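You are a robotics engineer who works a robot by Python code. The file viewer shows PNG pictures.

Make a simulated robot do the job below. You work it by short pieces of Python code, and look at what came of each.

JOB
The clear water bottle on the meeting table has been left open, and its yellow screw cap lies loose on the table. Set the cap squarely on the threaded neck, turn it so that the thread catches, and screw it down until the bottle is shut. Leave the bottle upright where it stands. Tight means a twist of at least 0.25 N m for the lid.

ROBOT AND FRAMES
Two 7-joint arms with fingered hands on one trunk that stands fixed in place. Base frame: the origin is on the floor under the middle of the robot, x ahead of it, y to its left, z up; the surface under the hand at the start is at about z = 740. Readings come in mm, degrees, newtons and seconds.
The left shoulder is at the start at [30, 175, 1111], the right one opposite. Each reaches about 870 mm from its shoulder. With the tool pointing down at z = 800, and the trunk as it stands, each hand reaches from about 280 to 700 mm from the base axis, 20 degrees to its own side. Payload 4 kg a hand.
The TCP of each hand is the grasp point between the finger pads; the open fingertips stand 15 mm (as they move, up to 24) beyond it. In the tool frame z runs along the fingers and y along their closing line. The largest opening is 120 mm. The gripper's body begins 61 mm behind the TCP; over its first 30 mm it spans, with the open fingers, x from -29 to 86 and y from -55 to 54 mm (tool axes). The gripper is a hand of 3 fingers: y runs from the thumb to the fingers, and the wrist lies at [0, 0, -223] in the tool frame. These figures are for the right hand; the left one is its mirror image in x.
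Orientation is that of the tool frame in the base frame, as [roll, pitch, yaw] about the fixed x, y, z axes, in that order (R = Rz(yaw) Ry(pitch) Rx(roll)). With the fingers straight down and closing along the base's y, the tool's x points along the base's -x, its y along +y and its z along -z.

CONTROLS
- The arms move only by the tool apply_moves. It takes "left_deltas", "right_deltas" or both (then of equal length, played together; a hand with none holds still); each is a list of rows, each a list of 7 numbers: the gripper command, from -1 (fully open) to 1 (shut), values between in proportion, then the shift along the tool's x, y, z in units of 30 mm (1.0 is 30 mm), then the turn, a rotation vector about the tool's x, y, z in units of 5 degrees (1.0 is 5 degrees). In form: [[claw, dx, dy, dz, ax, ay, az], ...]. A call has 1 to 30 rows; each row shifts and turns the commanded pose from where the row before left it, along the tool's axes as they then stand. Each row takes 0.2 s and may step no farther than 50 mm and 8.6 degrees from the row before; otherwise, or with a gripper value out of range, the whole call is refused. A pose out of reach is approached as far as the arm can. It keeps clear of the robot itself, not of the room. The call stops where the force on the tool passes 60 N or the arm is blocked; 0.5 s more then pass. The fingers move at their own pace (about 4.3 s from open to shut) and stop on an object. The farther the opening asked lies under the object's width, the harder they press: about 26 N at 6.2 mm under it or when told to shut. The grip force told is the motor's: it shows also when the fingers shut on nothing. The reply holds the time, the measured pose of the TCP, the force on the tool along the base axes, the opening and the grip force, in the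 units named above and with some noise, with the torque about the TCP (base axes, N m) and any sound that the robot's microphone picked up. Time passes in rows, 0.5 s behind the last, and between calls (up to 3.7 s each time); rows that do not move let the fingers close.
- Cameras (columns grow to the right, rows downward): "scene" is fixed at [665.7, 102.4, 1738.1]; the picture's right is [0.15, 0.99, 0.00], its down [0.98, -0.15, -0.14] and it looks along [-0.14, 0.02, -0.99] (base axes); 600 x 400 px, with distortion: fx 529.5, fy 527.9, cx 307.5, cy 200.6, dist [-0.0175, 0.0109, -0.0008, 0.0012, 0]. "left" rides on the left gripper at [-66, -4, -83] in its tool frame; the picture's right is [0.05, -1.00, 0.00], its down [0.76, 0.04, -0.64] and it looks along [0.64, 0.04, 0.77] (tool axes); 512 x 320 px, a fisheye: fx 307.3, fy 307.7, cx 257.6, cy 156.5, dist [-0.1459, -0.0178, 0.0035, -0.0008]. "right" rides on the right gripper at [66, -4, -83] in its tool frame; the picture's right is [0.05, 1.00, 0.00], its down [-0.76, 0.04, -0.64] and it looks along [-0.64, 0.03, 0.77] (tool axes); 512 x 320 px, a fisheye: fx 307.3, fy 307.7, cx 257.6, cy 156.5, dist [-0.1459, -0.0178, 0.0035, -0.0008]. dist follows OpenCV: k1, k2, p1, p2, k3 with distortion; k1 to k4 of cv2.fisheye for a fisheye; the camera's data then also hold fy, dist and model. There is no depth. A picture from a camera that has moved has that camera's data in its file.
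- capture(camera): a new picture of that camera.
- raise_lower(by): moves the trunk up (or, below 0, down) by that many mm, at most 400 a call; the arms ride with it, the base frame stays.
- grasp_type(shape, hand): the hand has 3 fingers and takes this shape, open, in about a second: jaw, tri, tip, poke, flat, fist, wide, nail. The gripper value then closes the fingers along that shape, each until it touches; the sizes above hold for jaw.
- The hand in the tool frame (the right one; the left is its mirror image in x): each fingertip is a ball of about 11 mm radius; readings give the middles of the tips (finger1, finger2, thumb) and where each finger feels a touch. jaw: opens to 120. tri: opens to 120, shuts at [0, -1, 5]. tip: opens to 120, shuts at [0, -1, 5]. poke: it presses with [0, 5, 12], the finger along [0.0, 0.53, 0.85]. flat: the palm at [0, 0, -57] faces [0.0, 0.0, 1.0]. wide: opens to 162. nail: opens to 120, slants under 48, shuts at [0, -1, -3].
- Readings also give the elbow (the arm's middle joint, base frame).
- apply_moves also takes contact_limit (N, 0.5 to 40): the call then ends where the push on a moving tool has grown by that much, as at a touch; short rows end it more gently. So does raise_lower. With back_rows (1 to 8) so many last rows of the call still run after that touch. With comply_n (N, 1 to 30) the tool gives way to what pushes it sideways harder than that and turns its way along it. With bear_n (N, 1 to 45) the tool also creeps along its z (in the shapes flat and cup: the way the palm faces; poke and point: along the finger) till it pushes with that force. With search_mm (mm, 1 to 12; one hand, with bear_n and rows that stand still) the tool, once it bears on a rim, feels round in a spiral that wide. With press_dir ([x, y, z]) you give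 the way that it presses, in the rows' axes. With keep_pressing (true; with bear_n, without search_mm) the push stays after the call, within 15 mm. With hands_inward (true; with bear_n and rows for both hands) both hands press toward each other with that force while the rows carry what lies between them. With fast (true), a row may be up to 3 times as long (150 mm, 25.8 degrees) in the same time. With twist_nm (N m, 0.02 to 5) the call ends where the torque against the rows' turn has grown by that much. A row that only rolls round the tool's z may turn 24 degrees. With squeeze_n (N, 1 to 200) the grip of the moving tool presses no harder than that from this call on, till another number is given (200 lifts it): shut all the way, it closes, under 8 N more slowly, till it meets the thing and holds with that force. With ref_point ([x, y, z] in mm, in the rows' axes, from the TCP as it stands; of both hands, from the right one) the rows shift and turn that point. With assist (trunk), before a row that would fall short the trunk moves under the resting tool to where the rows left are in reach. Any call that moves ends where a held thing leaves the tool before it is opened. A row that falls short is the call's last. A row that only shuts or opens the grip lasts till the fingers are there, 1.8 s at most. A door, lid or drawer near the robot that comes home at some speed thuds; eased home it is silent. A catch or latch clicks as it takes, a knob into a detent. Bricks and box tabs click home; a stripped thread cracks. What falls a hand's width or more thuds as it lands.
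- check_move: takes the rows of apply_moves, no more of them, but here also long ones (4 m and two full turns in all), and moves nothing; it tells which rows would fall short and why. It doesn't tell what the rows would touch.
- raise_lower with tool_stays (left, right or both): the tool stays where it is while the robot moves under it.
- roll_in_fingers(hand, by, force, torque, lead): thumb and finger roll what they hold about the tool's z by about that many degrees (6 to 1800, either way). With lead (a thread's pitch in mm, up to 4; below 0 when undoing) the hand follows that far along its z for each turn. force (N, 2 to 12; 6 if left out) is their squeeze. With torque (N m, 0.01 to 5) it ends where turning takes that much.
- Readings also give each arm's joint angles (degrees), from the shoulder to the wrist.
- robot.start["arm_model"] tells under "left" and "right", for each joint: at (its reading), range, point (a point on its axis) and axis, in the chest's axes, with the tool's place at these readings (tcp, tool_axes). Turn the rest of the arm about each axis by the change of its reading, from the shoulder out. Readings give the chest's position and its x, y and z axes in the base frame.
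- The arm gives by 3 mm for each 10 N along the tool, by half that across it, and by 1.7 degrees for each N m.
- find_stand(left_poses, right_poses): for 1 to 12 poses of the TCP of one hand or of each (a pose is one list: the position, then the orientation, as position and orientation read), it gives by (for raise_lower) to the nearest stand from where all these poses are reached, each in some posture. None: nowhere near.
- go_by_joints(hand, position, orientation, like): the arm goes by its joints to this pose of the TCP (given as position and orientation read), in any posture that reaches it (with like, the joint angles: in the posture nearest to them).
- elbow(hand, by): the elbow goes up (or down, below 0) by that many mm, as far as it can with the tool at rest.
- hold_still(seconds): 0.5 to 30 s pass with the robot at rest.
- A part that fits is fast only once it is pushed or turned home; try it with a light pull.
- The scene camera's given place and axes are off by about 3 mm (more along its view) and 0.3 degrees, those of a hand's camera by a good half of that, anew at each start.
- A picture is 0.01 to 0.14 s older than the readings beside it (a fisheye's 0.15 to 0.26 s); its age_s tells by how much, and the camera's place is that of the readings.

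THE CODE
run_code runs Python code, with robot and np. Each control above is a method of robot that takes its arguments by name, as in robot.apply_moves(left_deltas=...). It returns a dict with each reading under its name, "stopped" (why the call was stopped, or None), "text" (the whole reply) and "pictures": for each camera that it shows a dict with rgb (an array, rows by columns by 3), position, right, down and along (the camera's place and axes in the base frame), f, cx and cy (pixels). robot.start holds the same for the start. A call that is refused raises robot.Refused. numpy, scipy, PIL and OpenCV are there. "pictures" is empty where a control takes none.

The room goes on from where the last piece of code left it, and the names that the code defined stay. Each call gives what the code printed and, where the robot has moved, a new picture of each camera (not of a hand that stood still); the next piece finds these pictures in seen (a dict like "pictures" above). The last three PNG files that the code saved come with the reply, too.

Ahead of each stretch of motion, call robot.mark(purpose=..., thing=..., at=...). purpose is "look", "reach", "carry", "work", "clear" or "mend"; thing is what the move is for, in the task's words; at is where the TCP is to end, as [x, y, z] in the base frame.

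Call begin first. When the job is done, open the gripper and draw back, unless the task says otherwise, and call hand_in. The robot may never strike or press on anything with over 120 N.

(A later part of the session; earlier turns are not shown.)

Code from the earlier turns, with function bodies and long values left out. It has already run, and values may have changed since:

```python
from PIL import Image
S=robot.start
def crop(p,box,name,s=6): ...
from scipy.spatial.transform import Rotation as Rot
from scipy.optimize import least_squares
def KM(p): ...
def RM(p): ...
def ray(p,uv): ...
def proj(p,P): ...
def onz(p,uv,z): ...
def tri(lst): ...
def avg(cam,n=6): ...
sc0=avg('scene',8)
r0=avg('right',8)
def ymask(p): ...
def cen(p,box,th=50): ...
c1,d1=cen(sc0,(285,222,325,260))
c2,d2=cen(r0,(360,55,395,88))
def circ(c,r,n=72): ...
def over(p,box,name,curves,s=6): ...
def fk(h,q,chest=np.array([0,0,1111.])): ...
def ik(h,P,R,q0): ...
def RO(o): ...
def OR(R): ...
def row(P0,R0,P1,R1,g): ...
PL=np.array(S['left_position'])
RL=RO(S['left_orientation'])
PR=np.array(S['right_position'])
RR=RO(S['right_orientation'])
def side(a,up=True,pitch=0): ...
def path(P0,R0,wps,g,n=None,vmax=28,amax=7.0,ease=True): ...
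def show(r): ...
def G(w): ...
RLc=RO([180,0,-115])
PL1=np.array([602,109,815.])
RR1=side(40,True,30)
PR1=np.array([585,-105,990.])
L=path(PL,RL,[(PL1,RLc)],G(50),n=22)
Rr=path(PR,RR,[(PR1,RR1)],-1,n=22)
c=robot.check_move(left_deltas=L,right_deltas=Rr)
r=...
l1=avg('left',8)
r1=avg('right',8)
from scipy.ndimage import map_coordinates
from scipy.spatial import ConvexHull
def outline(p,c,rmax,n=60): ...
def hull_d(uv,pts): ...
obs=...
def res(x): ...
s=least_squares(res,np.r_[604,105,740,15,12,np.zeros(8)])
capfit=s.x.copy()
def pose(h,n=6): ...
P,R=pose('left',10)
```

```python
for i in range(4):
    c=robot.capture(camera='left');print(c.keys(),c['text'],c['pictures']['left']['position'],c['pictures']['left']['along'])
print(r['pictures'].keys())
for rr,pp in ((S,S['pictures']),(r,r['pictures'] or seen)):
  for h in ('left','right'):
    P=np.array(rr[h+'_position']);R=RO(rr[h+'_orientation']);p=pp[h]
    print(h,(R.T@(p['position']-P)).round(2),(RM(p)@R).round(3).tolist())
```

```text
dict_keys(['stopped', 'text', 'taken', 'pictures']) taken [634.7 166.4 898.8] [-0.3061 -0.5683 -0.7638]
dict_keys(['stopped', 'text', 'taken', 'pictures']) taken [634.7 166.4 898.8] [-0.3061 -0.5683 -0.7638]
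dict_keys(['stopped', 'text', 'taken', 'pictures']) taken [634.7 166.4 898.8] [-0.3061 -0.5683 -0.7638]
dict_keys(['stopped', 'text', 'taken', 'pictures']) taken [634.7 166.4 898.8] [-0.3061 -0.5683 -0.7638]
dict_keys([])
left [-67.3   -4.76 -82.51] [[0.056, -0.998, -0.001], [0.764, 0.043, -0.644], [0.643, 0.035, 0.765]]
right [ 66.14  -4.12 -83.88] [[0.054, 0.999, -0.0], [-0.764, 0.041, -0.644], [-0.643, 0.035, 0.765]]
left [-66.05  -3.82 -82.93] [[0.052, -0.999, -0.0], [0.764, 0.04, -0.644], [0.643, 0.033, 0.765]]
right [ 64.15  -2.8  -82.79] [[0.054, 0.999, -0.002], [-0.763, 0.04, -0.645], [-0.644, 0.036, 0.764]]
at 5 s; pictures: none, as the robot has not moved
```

```python
CT={'left':(np.array([-66,-4,-83.]),np.array([[0.053,-0.9986,0],[0.764,0.041,-0.644],[0.643,0.034,0.765]])),
    'right':(np.array([66,-4,-83.]),np.array([[0.053,0.9986,0],[-0.764,0.041,-0.644],[-0.643,0.034,0.765]]))}
def campose(h,p):
    R=Rot.from_matrix(RM(p).T@CT[h][1]).as_matrix(); return p['position']-R@CT[h][0],R
def pose(h,r):
    p=robot.capture(camera=h)['pictures'][h];P,R=campose(h,p)
    return (P+np.array(r[h+'_position']))/2, Rot.from_matrix(np.array([R,RO(r[h+'_orientation'])])).mean().as_matrix()
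P,R=pose('left',r);print(P,OR(R))
PL2=np.array([599.8,100.3,772.])
robot.mark(purpose='reach',thing='yellow screw cap',at=[599.8,100.3,772])
r=robot.apply_moves(left_deltas=path(P,RLc,[(PL2,RLc)],G(42),n=4));show(r)
l2=avg('left',8);P,R=pose('left',r);print(P,OR(R))
cc=proj(l2,capfit[:3]-[0,0,5])[0]
obs.append((l2,outline(l2,cc,50),1))
def res(x):
    o=[]
    for k,(p,pts,w) in enumerate(obs):
        M=np.r_[circ(x[:3],x[3]-1.2),circ(x[:3]-[0,0,1.2],x[3]),circ(x[:3]-[0,0,x[4]],x[3])]
        kk=k%4; off=x[5+2*kk:7+2*kk]
        o+=list(hull_d(proj(p,M)+off,pts)/.3/4)+list(off/[3.,2.,1.5,3.][kk])
    return o
s=least_squares(res,capfit,loss='soft_l1');print(s.x.round(2))
over(l2,(100,40,420,220),'c.png',[(circ(s.x[:3],s.x[3]-1.2),'red'),(circ(s.x[:3]-[0,0,s.x[4]],s.x[3]),'blue')],4)
```

```text
[602.85528341 108.23984142 815.96905509] [ 1.79804890e+02 -1.03920375e-01 -1.15077454e+02]
time_s: 6.3
left_position: [599.0, 99.3, 773.0]
left_orientation: [179.8, -0.1, -115.1]
left_ft_force: [-0.3, -0.4, -0.4]
left_torque: [-0.04, -0.02, -0.01]
left_width: 40.8
left_gripper_force: 0.1
left_shape: jaw
left_fingertips: [[-15.3, 30.8, 5.3], [15.1, 31.4, 5.5], [0.1, -33.4, 3.0]]
left_joint angles: [-13.3, 75.3, -20.3, 62.3, -0.4, 46.3, 162.6]
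left_elbow: [353.7, 132.1, 1181.8]
right_position: [586.5, -106.2, 991.9]
right_orientation: [179.5, -60.2, 40.4]
right_ft_force: [-0.6, -0.3, 0.5]
right_torque: [-0.03, 0.04, -0.01]
right_width: 119.9
right_gripper_force: 0.0
right_shape: jaw
right_fingertips: [[14.6, 70.2, 5.5], [-15.7, 70.0, 4.1], [0.1, -71.7, 2.9]]
right_joint angles: [54.6, 57.8, 65.0, 113.7, 60.6, -15.8, -47.1]
right_elbow: [222.1, -437.3, 1189.3]
left joints allow a turn about the tool's z of: [360.0, -30.0]
trunk travel left (down, up): [-173.0, 367.0]
chest position: [0.3, -0.6, 1111.3]
chest axes: [[1.0, -0.0002, -0.0005], [0.0002, 1.0, 0.0], [0.0005, 0.0, 1.0]]
[598.56731518  99.88525129 772.40623961] [ 1.79777133e+02 -1.34293108e-01 -1.15109941e+02]
[ 6.0150e+02  1.0167e+02  7.5093e+02  1.5530e+01  1.2950e+01 -9.0000e-01
  6.3900e+00 -1.3200e+00  5.1000e-01 -8.0000e-01 -1.4400e+00  1.9000e+00
  8.0000e-01]
at 6 s; pictures: scene, left, c.png
```

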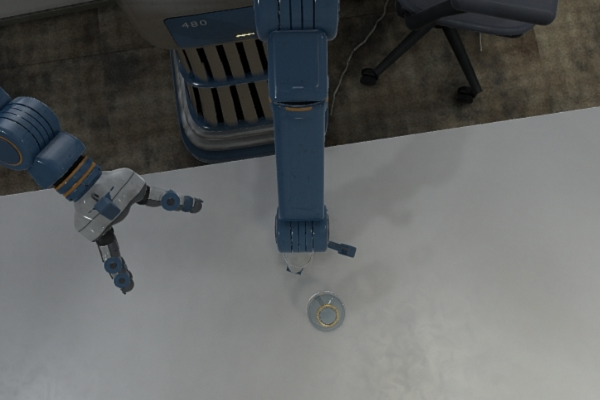

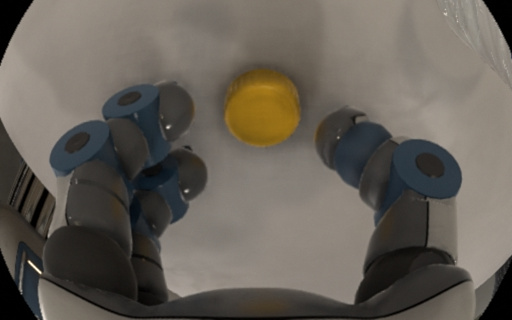

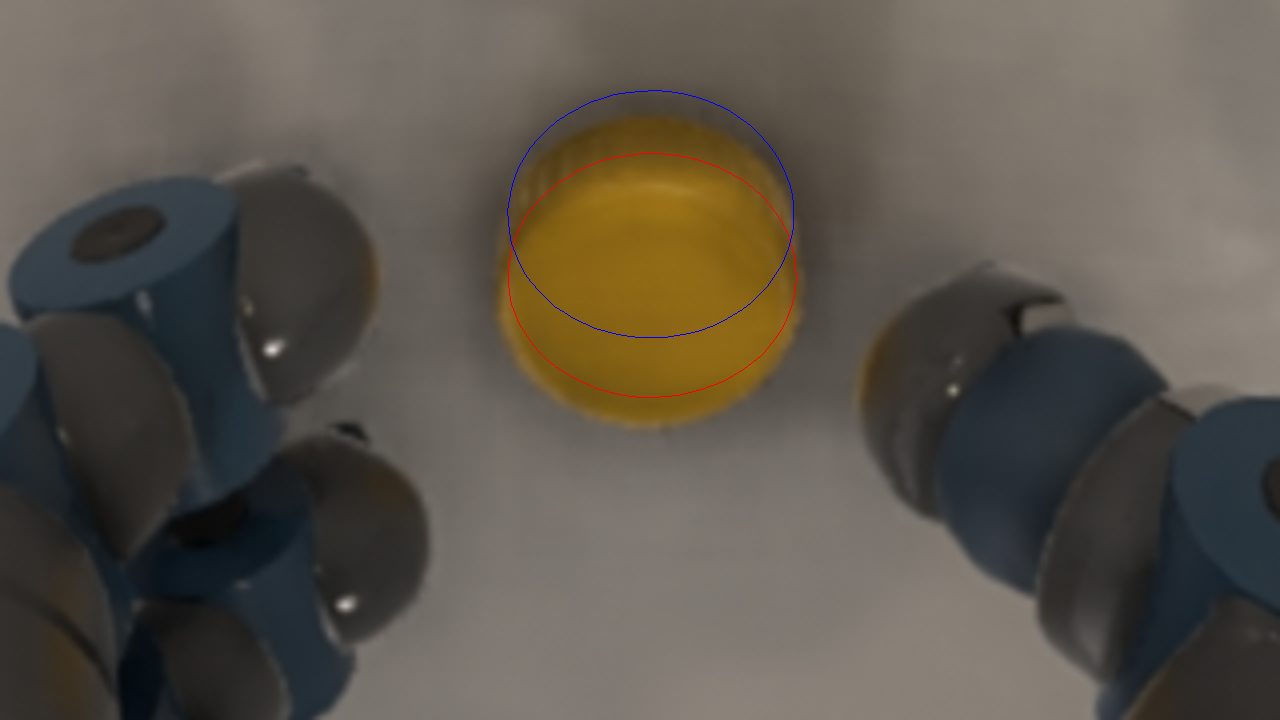

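```python
def toolcam(h,p,d=(0,0,0),rv=(0,0,0)):
    q=dict(p);q['position']=CT[h][0]+np.array(d);M=CT[h][1]@Rot.from_rotvec(np.radians(rv)).as_matrix().T;q['right'],q['down'],q['along']=M;return q
def sph(p,c,r):
    c=np.array(c,float);v=c-p['position'];D=np.linalg.norm(v);v/=D;a=np.cross(v,[0,1,0]);a/=np.linalg.norm(a);b=np.cross(v,a)
    t=np.linspace(0,2*np.pi,60);rr=r*np.sqrt(1-r*r/D/D);return c-v*r*r/D+rr*(np.outer(np.cos(t),a)+np.outer(np.sin(t),b))
t=toolcam('left',l2);t['rgb']=np.clip(t['rgb']*1.7,0,255)
over(t,(100,40,420,220),'c.png',[(sph(t,c,11),'red') for c in [[-15,31.1,5.3],[15,31.1,5.3],[0,-33.2,3.2]]],4)
t=toolcam('left',l1);t['rgb']=np.clip(t['rgb']*1.7,0,255)
over(t,(100,40,420,220),'a.png',[(sph(t,c,11),'red') for c in [[-15,35.1,4.6],[15,35.1,4.6],[0,-37.3,3.2]]],4)
r2=avg('right',8);crop(r2,(70,40,210,140),'b.png',8)
```

```text
at 6 s; pictures: c.png, a.png, b.png
```

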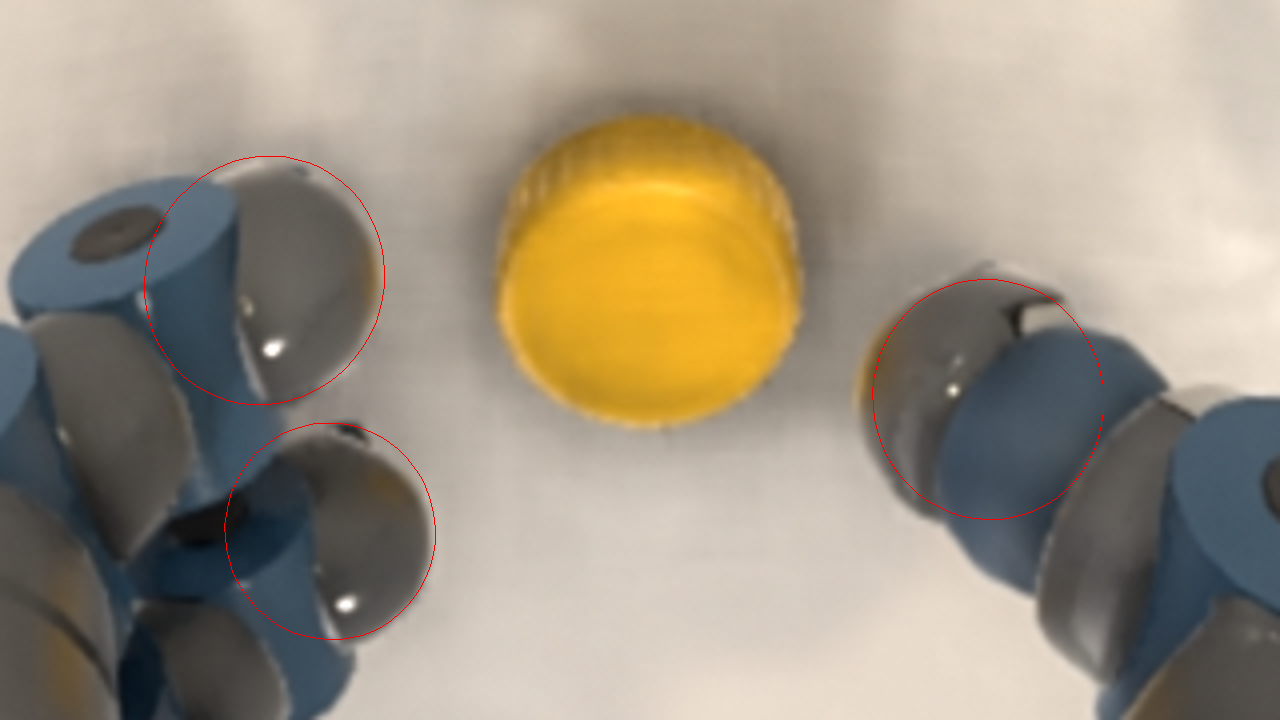

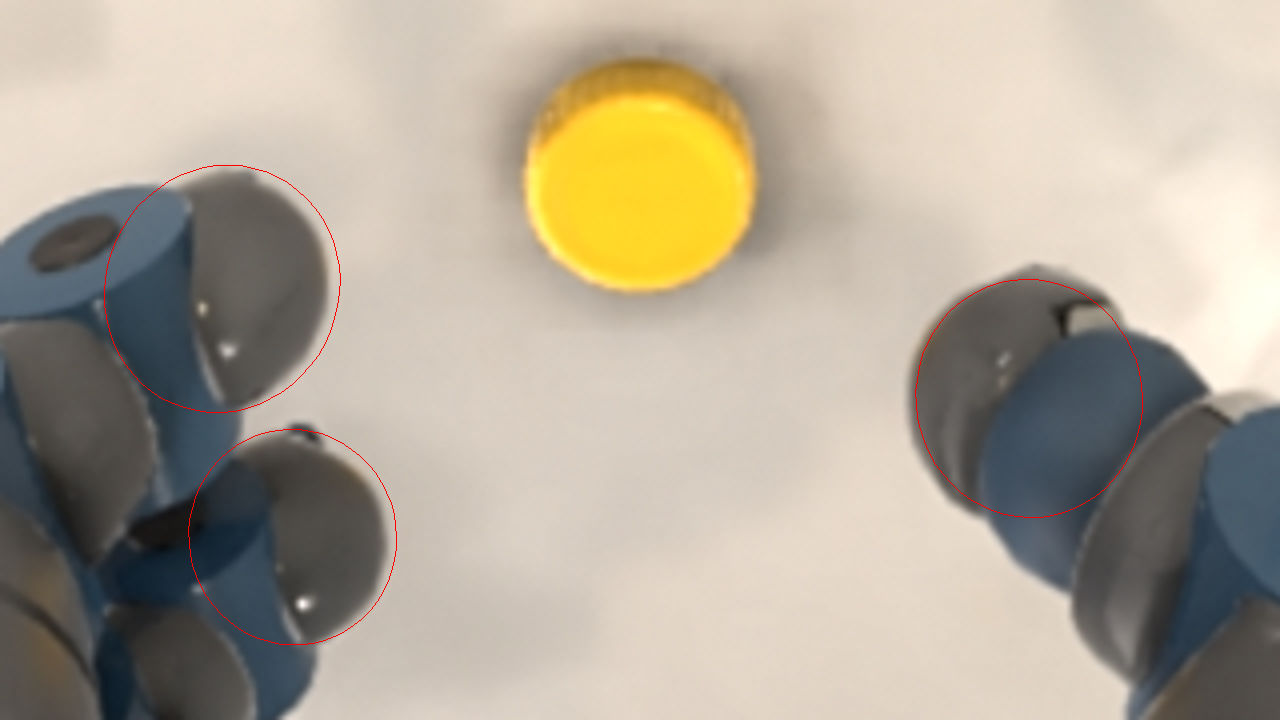

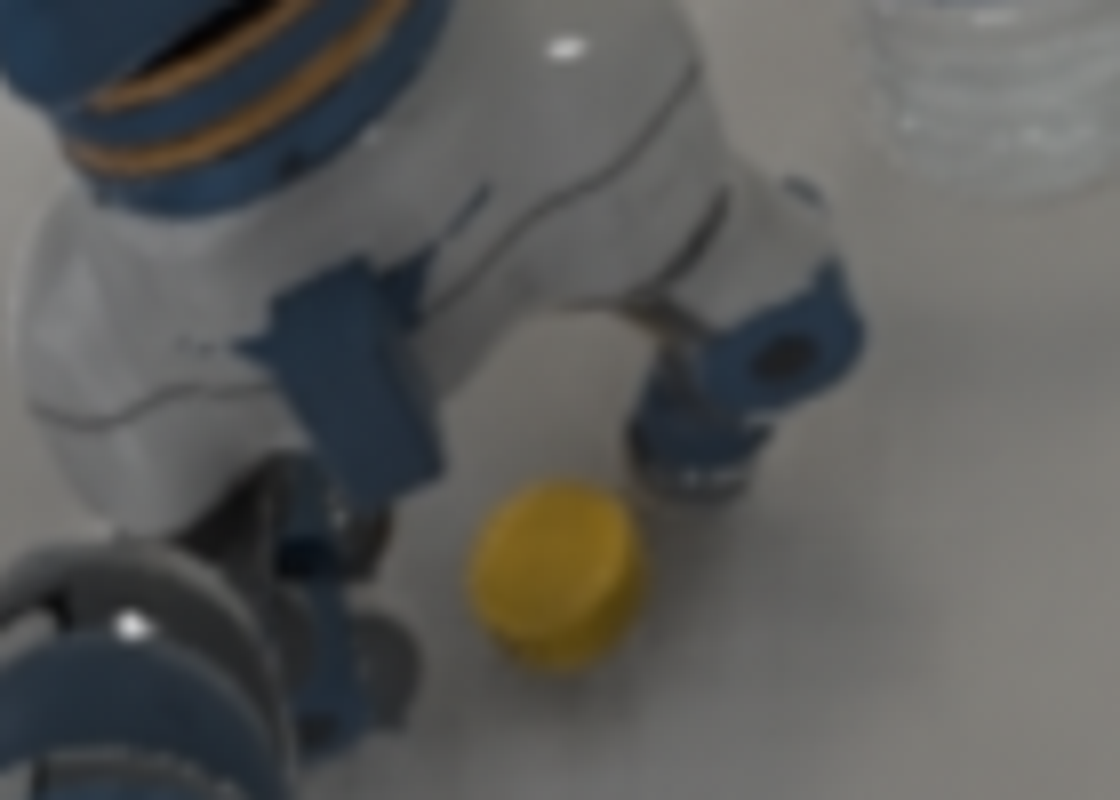

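```python
OFFL=np.array([-2.5,1.5])
def capmodel(c,rad,h,Rm=np.eye(3),sg=1):
    M=np.r_[circ((0,0,0),rad-1.2),circ((0,0,sg*1.2),rad),circ((0,0,sg*h),rad)];return M@Rm.T+c
for p,pts,_ in (obs[0],obs[4]):
  t=toolcam('left',p)
  for rad in (15,15.3,15.6):
    s2=least_squares(lambda x:hull_d(proj(t,capmodel(x[:3],rad,x[3]))+OFFL,pts),[0,0,20,12],loss='soft_l1',f_scale=.4);print(rad,s2.x.round(2),np.std(s2.fun).round(2))
```

```text
15 [ 5.7  -2.62 57.33 11.75] 0.25
15.3 [ 7.13 -2.59 60.16 11.96] 0.25
15.6 [ 8.56 -2.57 62.99 12.18] 0.25
15 [-2.53 -3.27 16.88 13.09] 0.41
15.3 [-1.26 -3.26 18.9  13.33] 0.41
15.6 [ 1.000e-02 -3.240e+00  2.092e+01  1.357e+01] 0.41
at 6 s; pictures: none, as the robot has not moved
```

```python
P,R=pose('left',r)
capW=P+R@np.array([-0.6,-3.25,19.7]);print(capW)
RLg=RLc@Rot.from_euler('x',-3,degrees=True).as_matrix()
tg=capW-RLg@np.array([0,1.0,4]);
def rows_from(P0,R0,wps,g):
    out=[]
    for i,(Pn,Rn) in enumerate(wps):
        Pn=np.array(Pn,float);out.append(row(P0,R0,Pn,Rn,g[i] if np.ndim(g) else g));P0,R0=Pn,Rn
    return out
wps=[([tg[0],tg[1],z],RLg) for z in (767,763,760,758,756.5,755,753.5,752,750.5)]
robot.mark(purpose='reach',thing='yellow screw cap',at=[tg[0],tg[1],756])
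r=robot.apply_moves(left_deltas=rows_from(P,R,wps,G(42)),contact_limit=2.5);show(r)
l3=avg('left',6);t=toolcam('left',l3);t['rgb']=np.clip(t['rgb']*1.7,0,255)
crop(t,(100,40,420,220),'c.png',4)
```

```text
[601.67577249  99.04007947 752.69239478]
time_s: 8.1
left_position: [603.8, 99.9, 758.7]
left_orientation: [177.4, 0.0, -115.1]
left_ft_force: [0.4, 0.3, 1.3]
left_torque: [-0.04, 0.0, 0.01]
left_width: 41.2
left_gripper_force: 0.1
left_shape: jaw
left_fingertips: [[-15.3, 30.8, 5.3], [15.1, 31.4, 5.5], [0.1, -33.4, 3.0]]
left_touch: [-, -, [0.1, -34.1, 17.1]]
left_joint angles: [-12.2, 79.8, -20.7, 54.6, -0.4, 51.5, 163.0]
left_elbow: [359.1, 127.7, 1151.5]
right_position: [586.5, -106.2, 991.9]
right_orientation: [179.5, -60.2, 40.4]
right_ft_force: [-0.1, -1.2, -0.2]
right_torque: [0.0, 0.01, 0.01]
right_width: 119.9
right_gripper_force: 0.0
right_shape: jaw
right_fingertips: [[14.6, 70.2, 5.5], [-15.7, 70.0, 4.1], [0.1, -71.7, 2.9]]
right_joint angles: [54.6, 57.9, 64.9, 113.7, 60.6, -15.8, -47.1]
right_elbow: [222.1, -437.3, 1189.3]
left joints allow a turn about the tool's z of: [360.0, -20.0]
trunk travel left (down, up): [-173.0, 367.0]
chest position: [0.2, -0.7, 1111.2]
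chest axes: [[1.0, -0.0001, -0.0004], [0.0001, 1.0, 0.0001], [0.0004, -0.0001, 1.0]]
stopped in row 6 (left hand): the force on the tool changed by as much as was asked; the commanded pose now lies on the row's line, as far along as the tool got
at 8 s; pictures: scene, left, c.png
```

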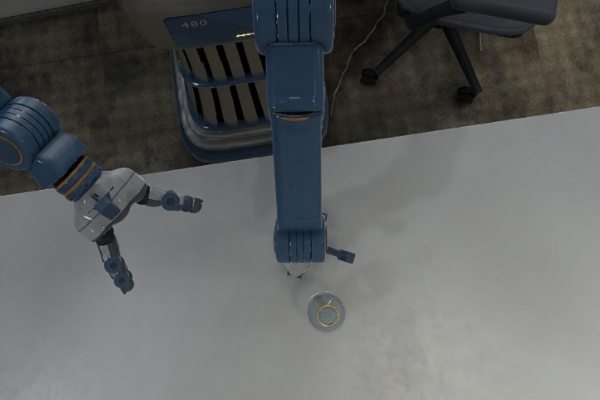

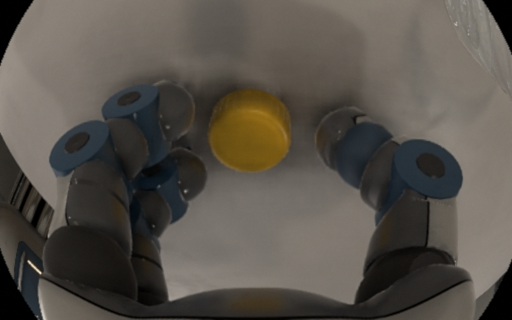

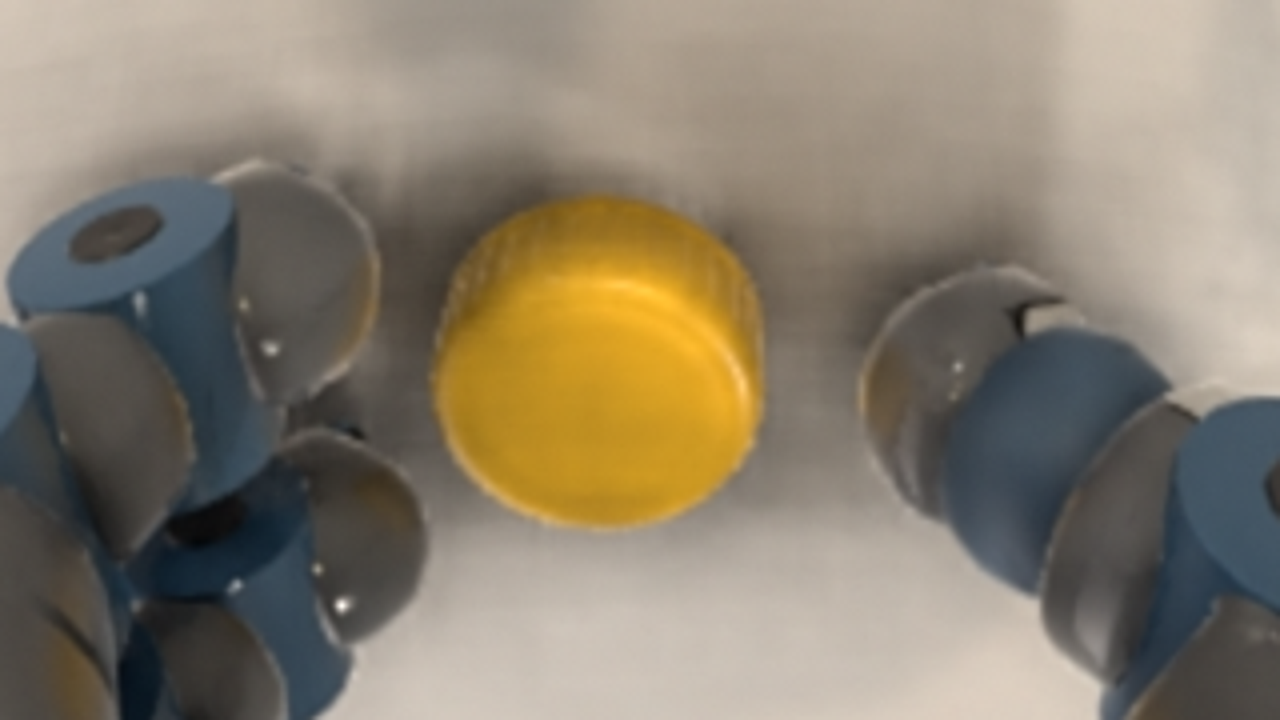

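```python
robot.mark(purpose='reach',thing='yellow screw cap',at=r['left_position'])
r=robot.apply_moves(left_deltas=[[1,0,0,0,0,0,0]]*2,squeeze_n=8);show(r)
l4=avg('left',6);t=toolcam('left',l4);t['rgb']=np.clip(t['rgb']*1.7,0,255)
crop(t,(100,40,420,220),'c.png',4)
crop(avg('right',6),(70,40,210,140),'b.png',8)
```

```text
time_s: 9.6
left_position: [603.1, 99.6, 759.3]
left_orientation: [177.3, -0.1, -115.1]
left_ft_force: [1.0, -1.3, 0.1]
left_mean force: [0.1, 0.0, 1.24]
left_torque: [-0.01, 0.02, 0.06]
left_width: 21.3
left_gripper_force: 5.7
left_shape: jaw
left_fingertips: [[-15.5, 20.0, 4.9], [15.0, 19.8, 5.2], [0.0, -24.0, 3.5]]
left_touch: [[-11.0, 13.4, 5.5], [11.3, 13.4, 5.8], [-0.7, -13.4, 5.3]]
left_joint angles: [-12.3, 79.8, -20.7, 54.7, -0.4, 51.5, 163.0]
left_elbow: [360.9, 127.8, 1153.8]
right_position: [586.5, -106.2, 991.9]
right_orientation: [179.5, -60.2, 40.4]
right_ft_force: [0.9, 0.3, 1.2]
right_mean force: [-0.09, 0.0, -0.25]
right_torque: [0.03, -0.01, 0.0]
right_width: 119.9
right_gripper_force: 0.1
right_shape: jaw
right_fingertips: [[14.6, 70.2, 5.5], [-15.7, 70.0, 4.1], [0.1, -71.7, 2.9]]
right_joint angles: [54.6, 57.8, 65.0, 113.7, 60.6, -15.8, -47.1]
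right_elbow: [222.1, -437.3, 1189.3]
left joints allow a turn about the tool's z of: [360.0, -20.0]
trunk travel left (down, up): [-173.0, 367.0]
chest position: [0.3, -0.6, 1111.2]
chest axes: [[1.0, -0.0001, -0.0005], [0.0001, 1.0, 0.0], [0.0005, 0.0, 1.0]]
at 10 s; pictures: scene, left, c.png, b.png
```

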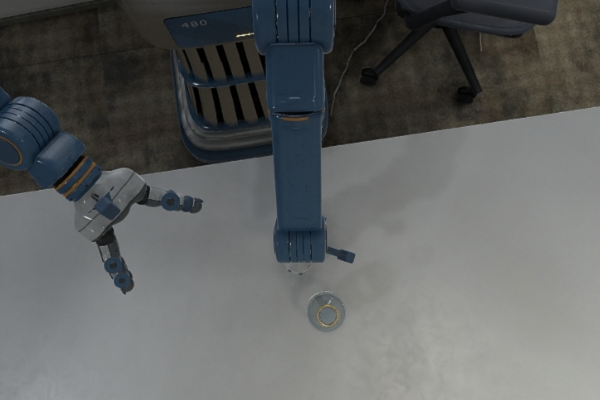

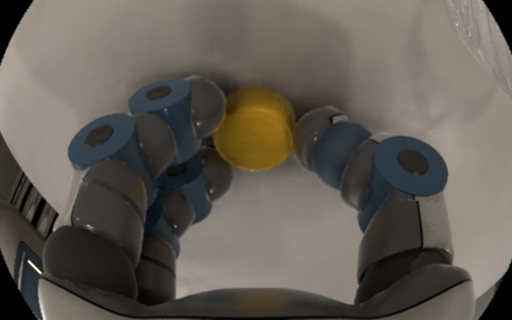

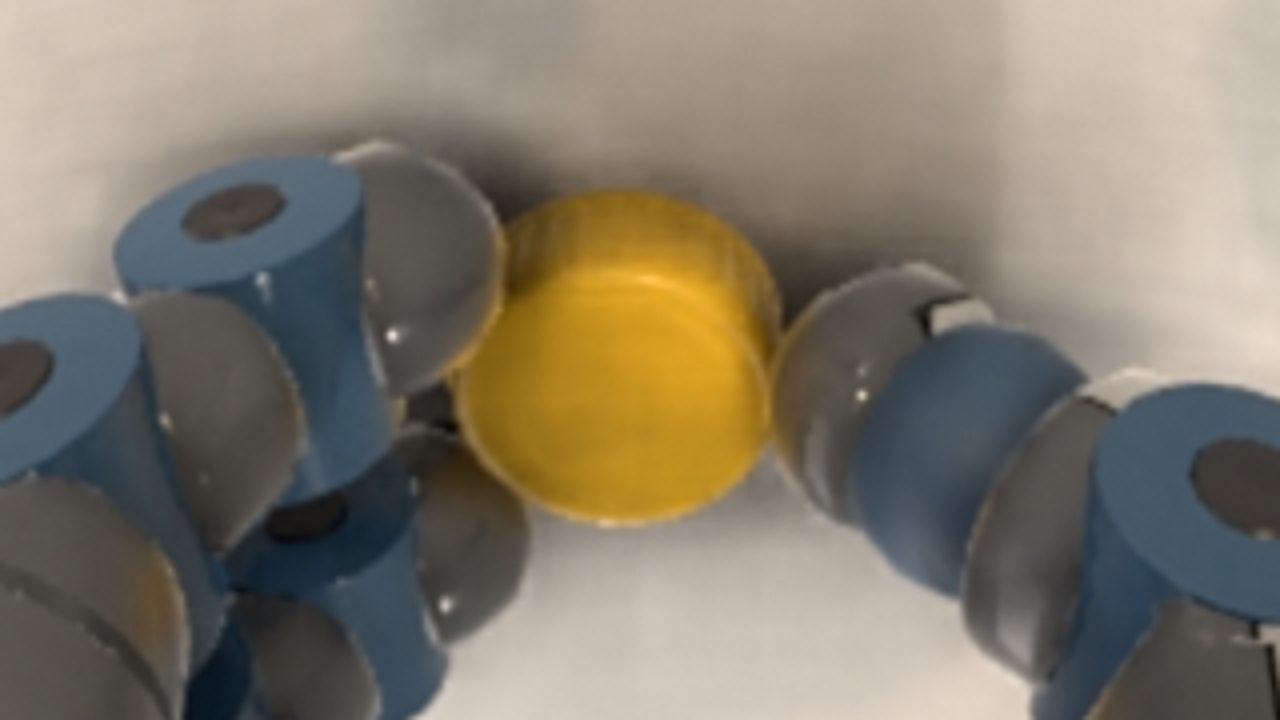

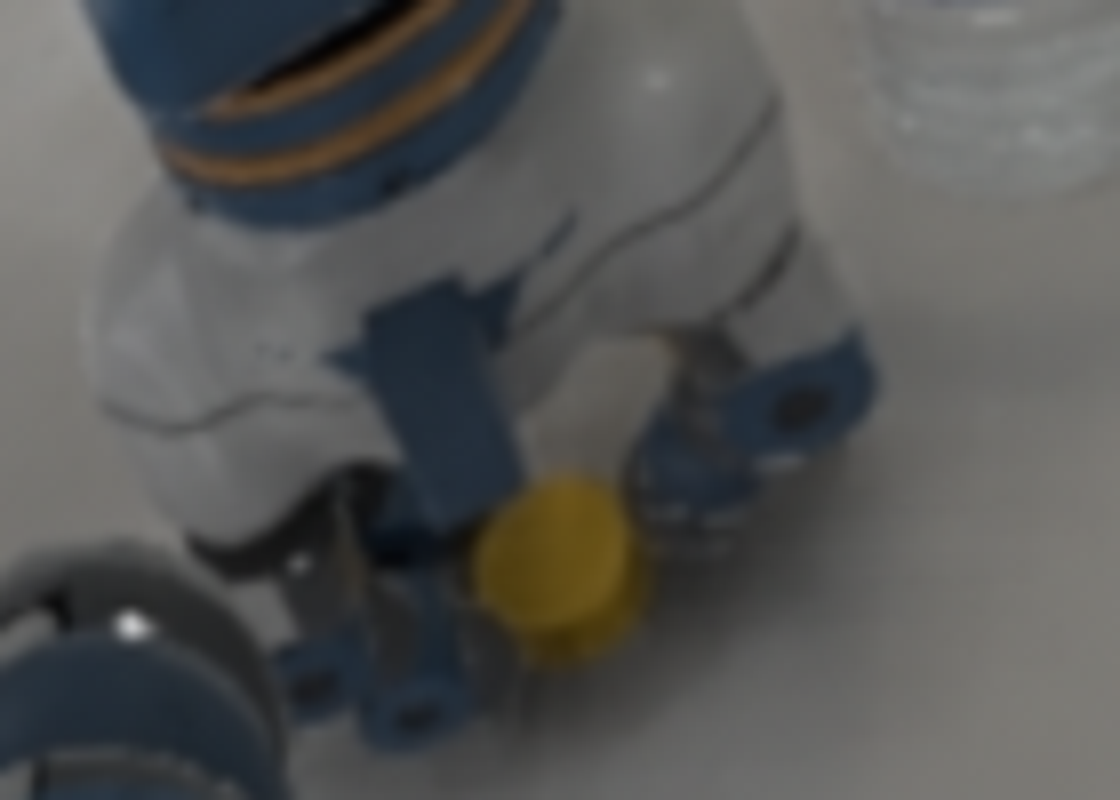

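```python
rg=r; Pg,Rg=pose('left',r); print(Pg,OR(Rg))
B=np.array([728,116.8])
def sh(p,off):
    q=dict(p);q['cx']=p['cx']+off[0];q['cy']=p['cy']+off[1];return q
capC=np.array([602,99.5,747])
o1=cen(r1,(120,95,160,130))[0]-proj(r1,capC)[0];o0=c2-proj(r0,capC)[0];os_=c1-proj(sc0,capC)[0];print(o1,o0,os_)
cv=[(circ((B[0],B[1],z),32.5),c) for z,c in ((740,'red'),(800,'green'),(850,'blue'),(890,'red'))]
over(sh(r1,o1),(150,0,240,80),'a.png',cv,10)
over(sh(r0,o0),(340,100,430,210),'b.png',cv,8)
over(l1,(380,0,512,130),'c.png',cv,6)
```

```text
[602.84803855 100.11694383 758.34170747] [ 1.77327226e+02 -1.10398658e-02 -1.15083173e+02]
[-1.98920989  0.32513296] [-0.20779117 -1.97527646] [3.05521525 0.4907104 ]
at 10 s; pictures: a.png, b.png, c.png
```

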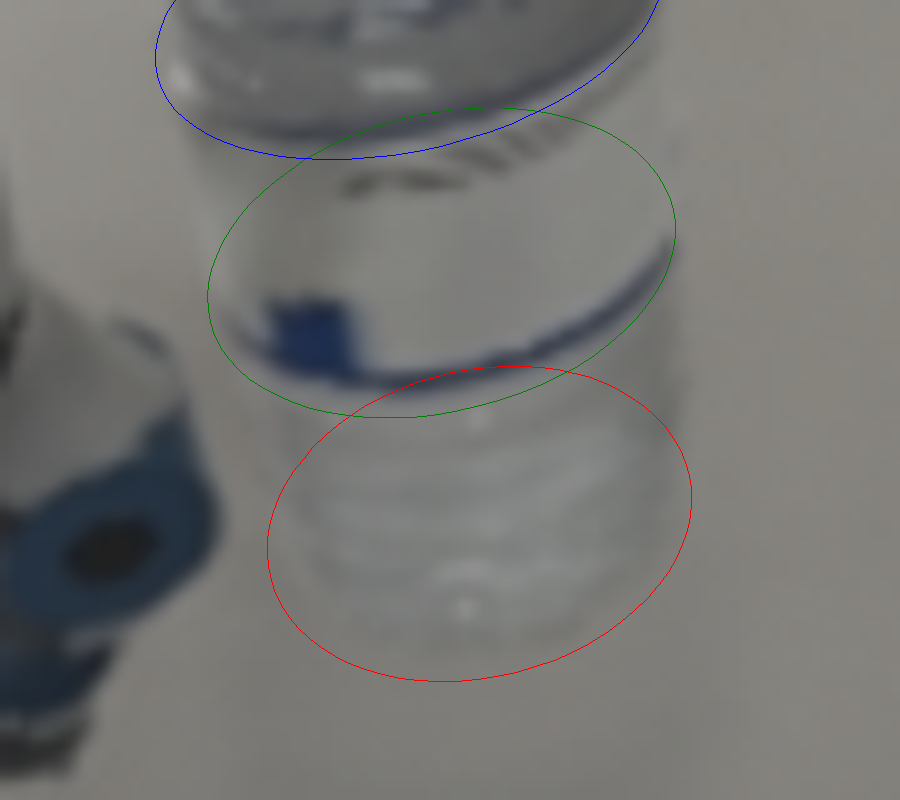

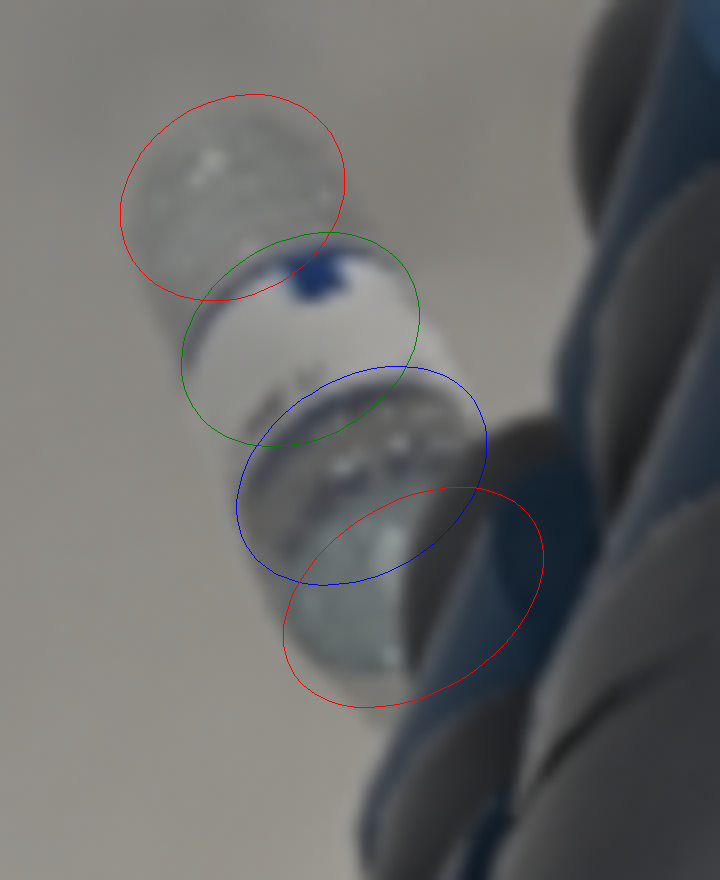

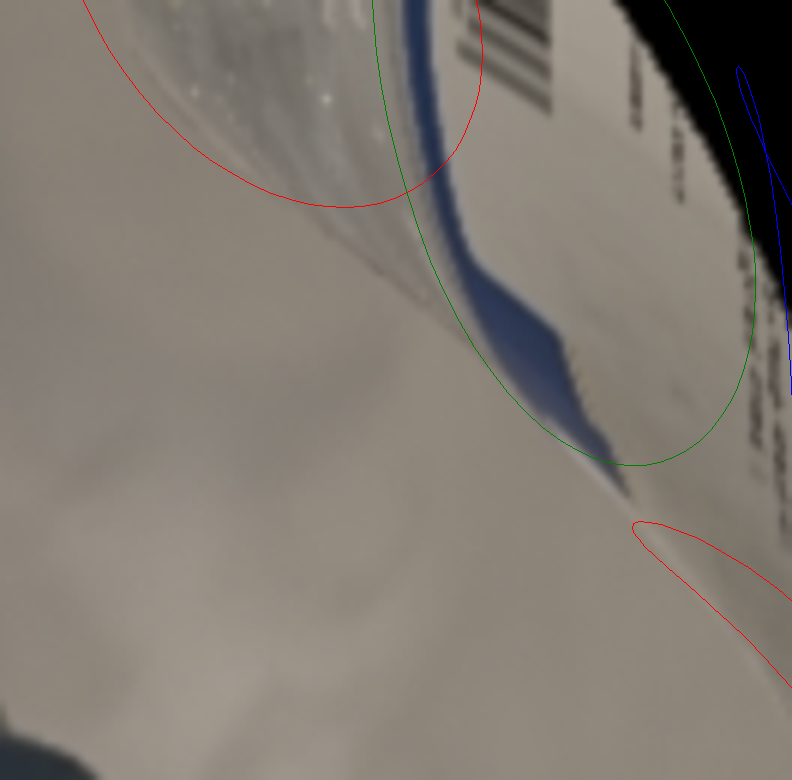

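```python
B=np.array([729,118.]);RS=side(40,True)
PRn,RRn=pose('right',r)
PRn=np.array([585.5,-105.6,991.])
PL3=np.array([618,122,1025.])
L=rows_from(Pg,Rg,[(Pg+[0,0,4],Rg),(Pg+[0,0,12],Rg)],1)+path(Pg+[0,0,12],Rg,[(Pg+[2,4,120],Rg),(PL3,Rg)],1,n=12)
PR2=np.r_[B,835]-72*RS[:,2]
Rr=[[-1,0,0,0,0,0,0]]*6+path(PRn,RRn,[(np.array([622,10,872.]),side(40,True,8)),(PR2,RS)],G(100),n=15)
L+=[[1,0,0,0,0,0,0]]*(len(Rr)-len(L))
c=robot.check_move(left_deltas=L,right_deltas=Rr);print(c['text'])
if 'every row' in c['text']:
    robot.mark(purpose='carry',thing='yellow screw cap',at=list(PL3))
    r=robot.apply_moves(left_deltas=L,right_deltas=Rr);show(r)
```

```text
every row is in reach
left fingertips at the last pose, as now bent (base frame): [[606.0, 143.0, 1021.0], [593.0, 115.0, 1021.0], [640.0, 111.0, 1021.0]]
right fingertips at the last pose, as now bent (base frame): [[723.0, 21.0, 850.0], [723.0, 21.0, 820.0], [630.0, 129.0, 835.0]]
time_s: 14.5
left_position: [618.3, 119.5, 1023.7]
left_orientation: [177.3, -0.1, -115.1]
left_ft_force: [0.3, 0.7, -0.5]
left_torque: [-0.02, 0.01, 0.03]
left_width: 20.8
left_gripper_force: 6.3
left_shape: jaw
left_fingertips: [[-15.5, 20.0, 4.9], [15.5, 21.3, 5.1], [0.0, -24.0, 3.5]]
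left_touch: [[-10.3, 14.2, 6.9], [11.1, 13.7, 6.8], [-0.2, -14.3, 4.8]]
left_joint angles: [-18.9, 59.1, -24.1, 47.0, -0.3, 80.8, 160.5]
left_elbow: [319.6, 145.7, 1273.5]
right_position: [673.2, 72.1, 836.1]
right_orientation: [-171.0, -89.8, 30.9]
right_ft_force: [0.1, 0.6, 0.8]
right_torque: [0.02, 0.02, 0.03]
right_width: 99.0
right_gripper_force: 0.0
right_shape: jaw
right_fingertips: [[14.0, 59.7, 5.6], [-15.6, 60.0, 4.6], [0.3, -61.9, 2.7]]
right_joint angles: [40.0, 118.0, 73.5, 73.2, -90.8, -9.9, 52.3]
right_elbow: [274.6, -266.3, 901.3]
left joints allow a turn about the tool's z of: [350.0, -20.0]
right joints allow a turn about the tool's z of: [120.0, -230.0]
trunk travel left (down, up): [-173.0, 367.0]
chest position: [0.4, -0.6, 1111.3]
chest axes: [[1.0, 0.0, -0.0006], [0.0, 1.0, 0.0], [0.0006, 0.0, 1.0]]
at 14 s; pictures: scene, right, left
```

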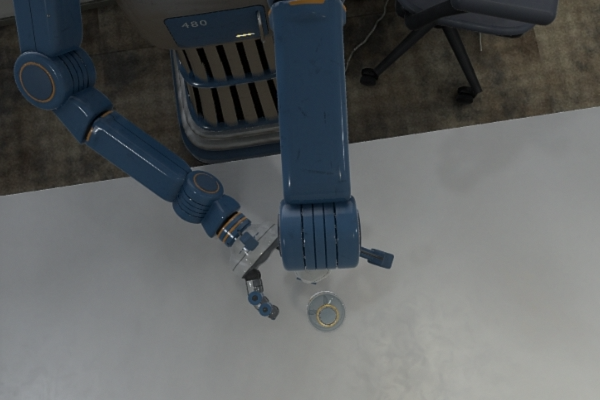

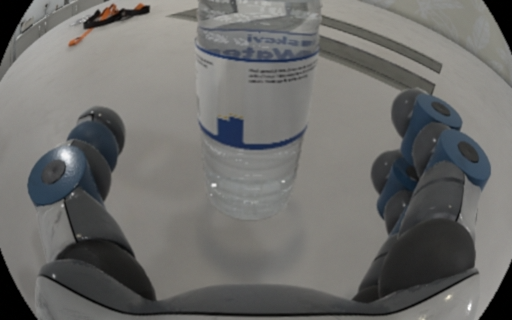

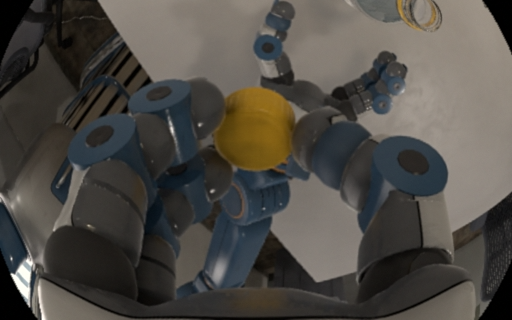

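```python
l5=avg('left',8);r5=avg('right',8);sc5=avg('scene',6)
def bright(p,g): q=dict(p);q['rgb']=np.clip(p['rgb']*g,0,255);return q
box=(200,75,310,185)
def tile(ps,box,s,name):
    ims=[Image.fromarray(np.clip(p['rgb'],0,255).astype(np.uint8)).crop(box).resize(((box[2]-box[0])*s,(box[3]-box[1])*s),Image.BICUBIC) for p in ps]
    o=Image.new('RGB',(sum(i.width for i in ims),ims[0].height));x=0
    for i in ims:o.paste(i,(x,0));x+=i.width
    o.save(name)
tile([bright(l4,1.7),bright(l5,1.5)],box,7,'a.png')
crop(l5,(380,0,460,50),'b.png',12)
cv=[(circ((B[0],B[1],z),32),c) for z,c in ((740,'red'),(803,'green'),(855,'blue'))]
over(r5,(160,0,350,230),'c.png',cv,5)
```

```text
at 14 s; pictures: a.png, b.png, c.png
```

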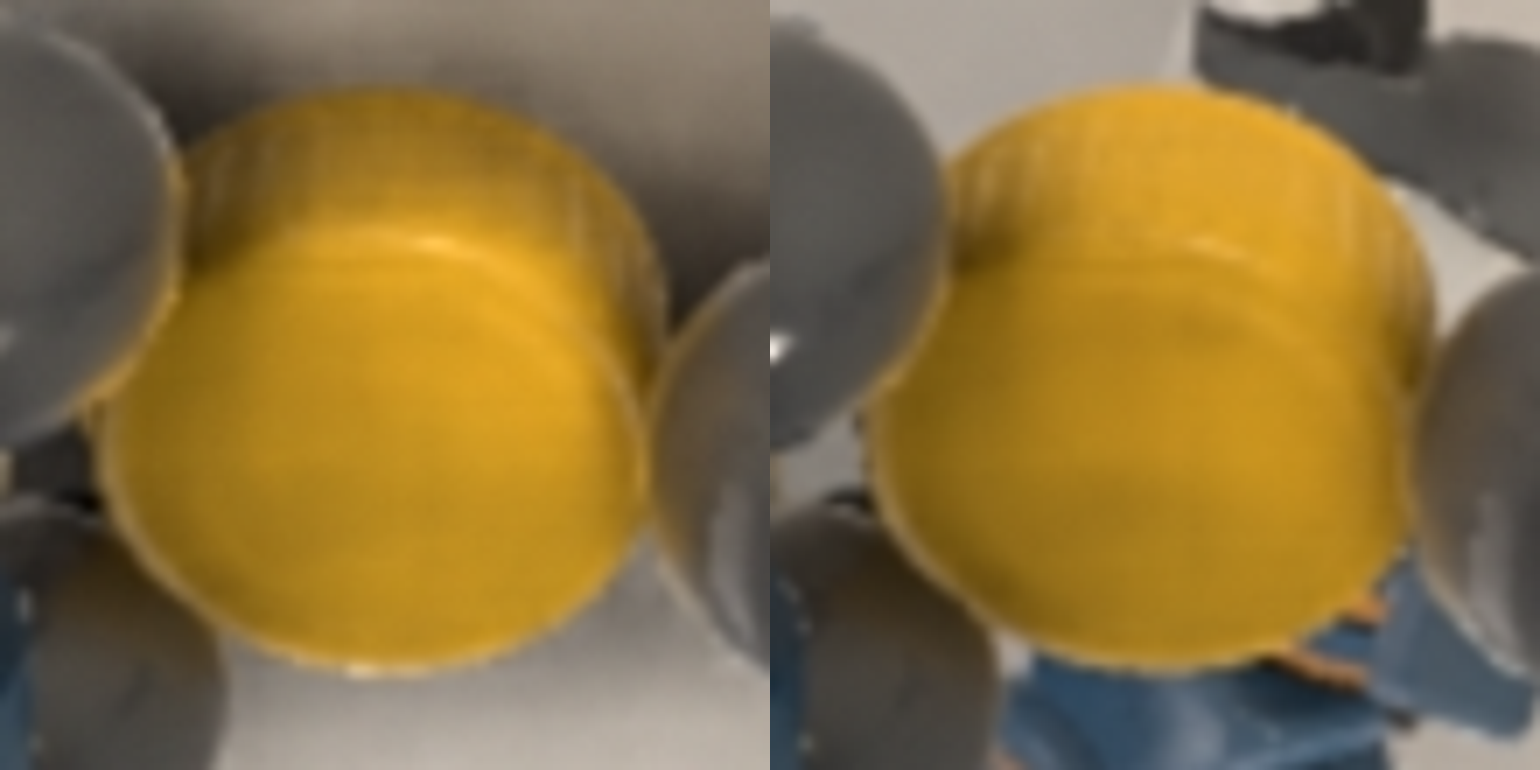

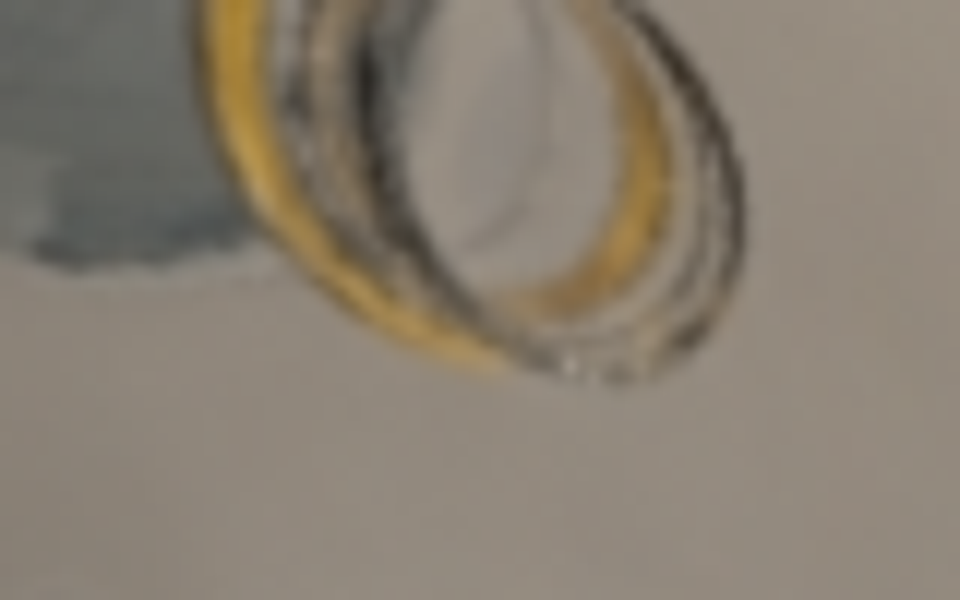

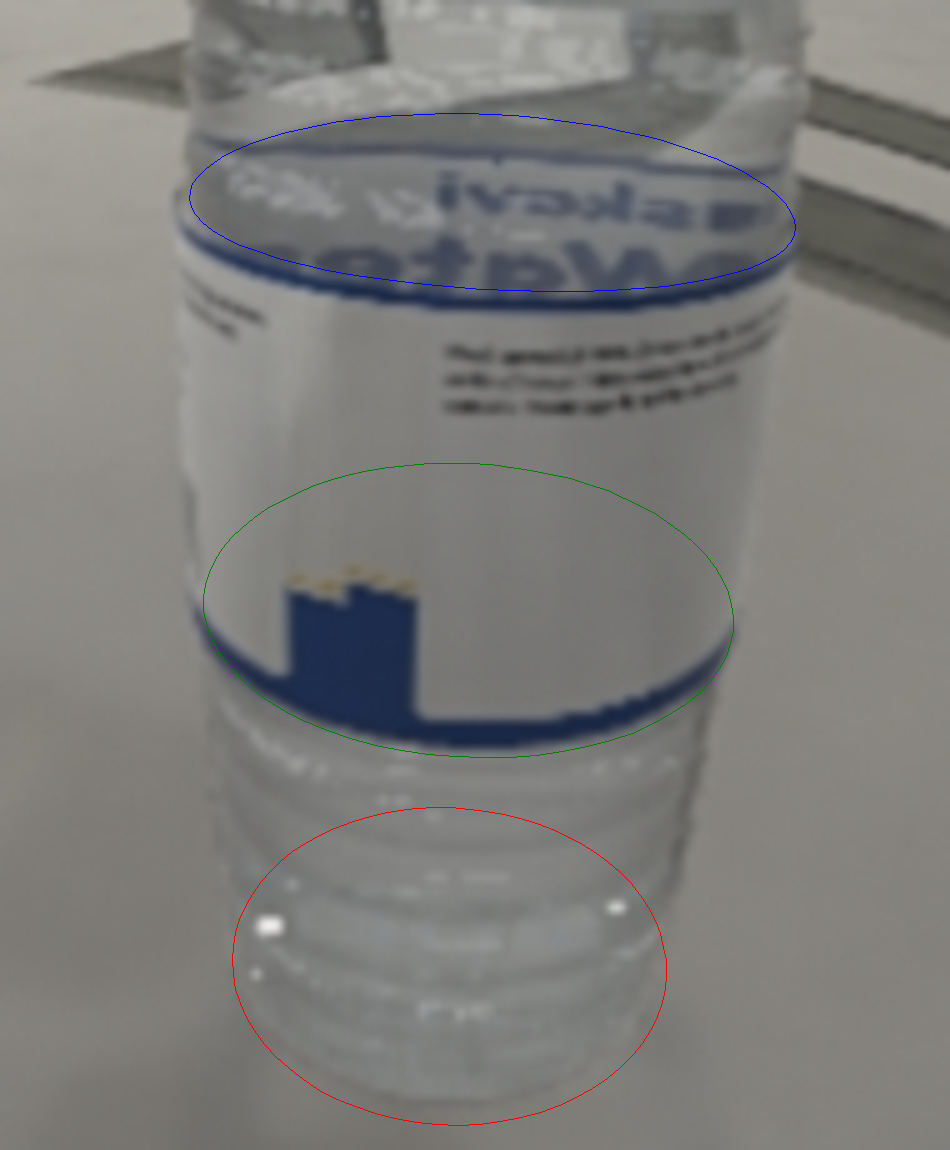

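```python
def outline2(p,c,r0_,r1_,angs):
    a=np.asarray(p['rgb'],float); y=((a[...,0]+a[...,1])/2-a[...,2])
    out=[]
    for t in np.radians(angs):
        rr=np.arange(r0_,r1_,.1);v=map_coordinates(y,[c[1]+rr*np.sin(t),c[0]+rr*np.cos(t)],order=3)
        g=np.gradient(v);j=np.argmin(g);k=slice(max(j-12,0),j+13);w=np.clip(-g[k],0,None);rj=(w*rr[k]).sum()/w.sum()
        out.append([c[0]+rj*np.cos(t),c[1]+rj*np.sin(t)])
    return np.array(out)
def fitcap(p,pts,fix=None):
    t=toolcam('left',p)
    def mod(x): return capmodel(x[:3],15.5,x[5] if fix is None else fix,Rot.from_euler('xy',x[3:5],degrees=True).as_matrix())
    s=least_squares(lambda x:hull_d(proj(t,mod(x))+OFFL,pts),[0,1,5,0,0,13.4],loss='soft_l1',f_scale=.3)
    return s.x,np.std(s.fun),mod(s.x)
p3=outline2(l3,(250,130),32,48,np.arange(0,360,5));x3,e,M3=fitcap(l3,p3);print(x3.round(2),e)
ANG=np.r_[np.arange(25,120,4),np.arange(150,175,4),np.arange(232,352,4)]
for p in (l4,l5):
    p5=outline2(p,(254.5,129),32,48,ANG);x5,e,M5=fitcap(p,p5,x3[5]);print(x5.round(2),e)
t=sh(toolcam('left',bright(l5,1.5)),OFFL);over(t,box,'a.png',[(M5[:72],'red'),(M5[72:144],'green'),(M5[144:],'blue')],9)
cv=[(circ((728.5,118,z),rr),c) for z,rr,c in ((935,15.5,'red'),(950,12.5,'blue'))]
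over(l5,(380,0,460,50),'b.png',cv,12)
```

```text
[ 1.86  1.93  7.04  1.24  0.65 12.85] 0.5811915076367077
[ 1.21  0.41  7.55  2.52  3.14 13.4 ] 1.4188263923359559
[ 0.88  0.2   6.93  3.67  2.36 13.4 ] 0.7593240023544822
at 14 s; pictures: a.png, b.png
```

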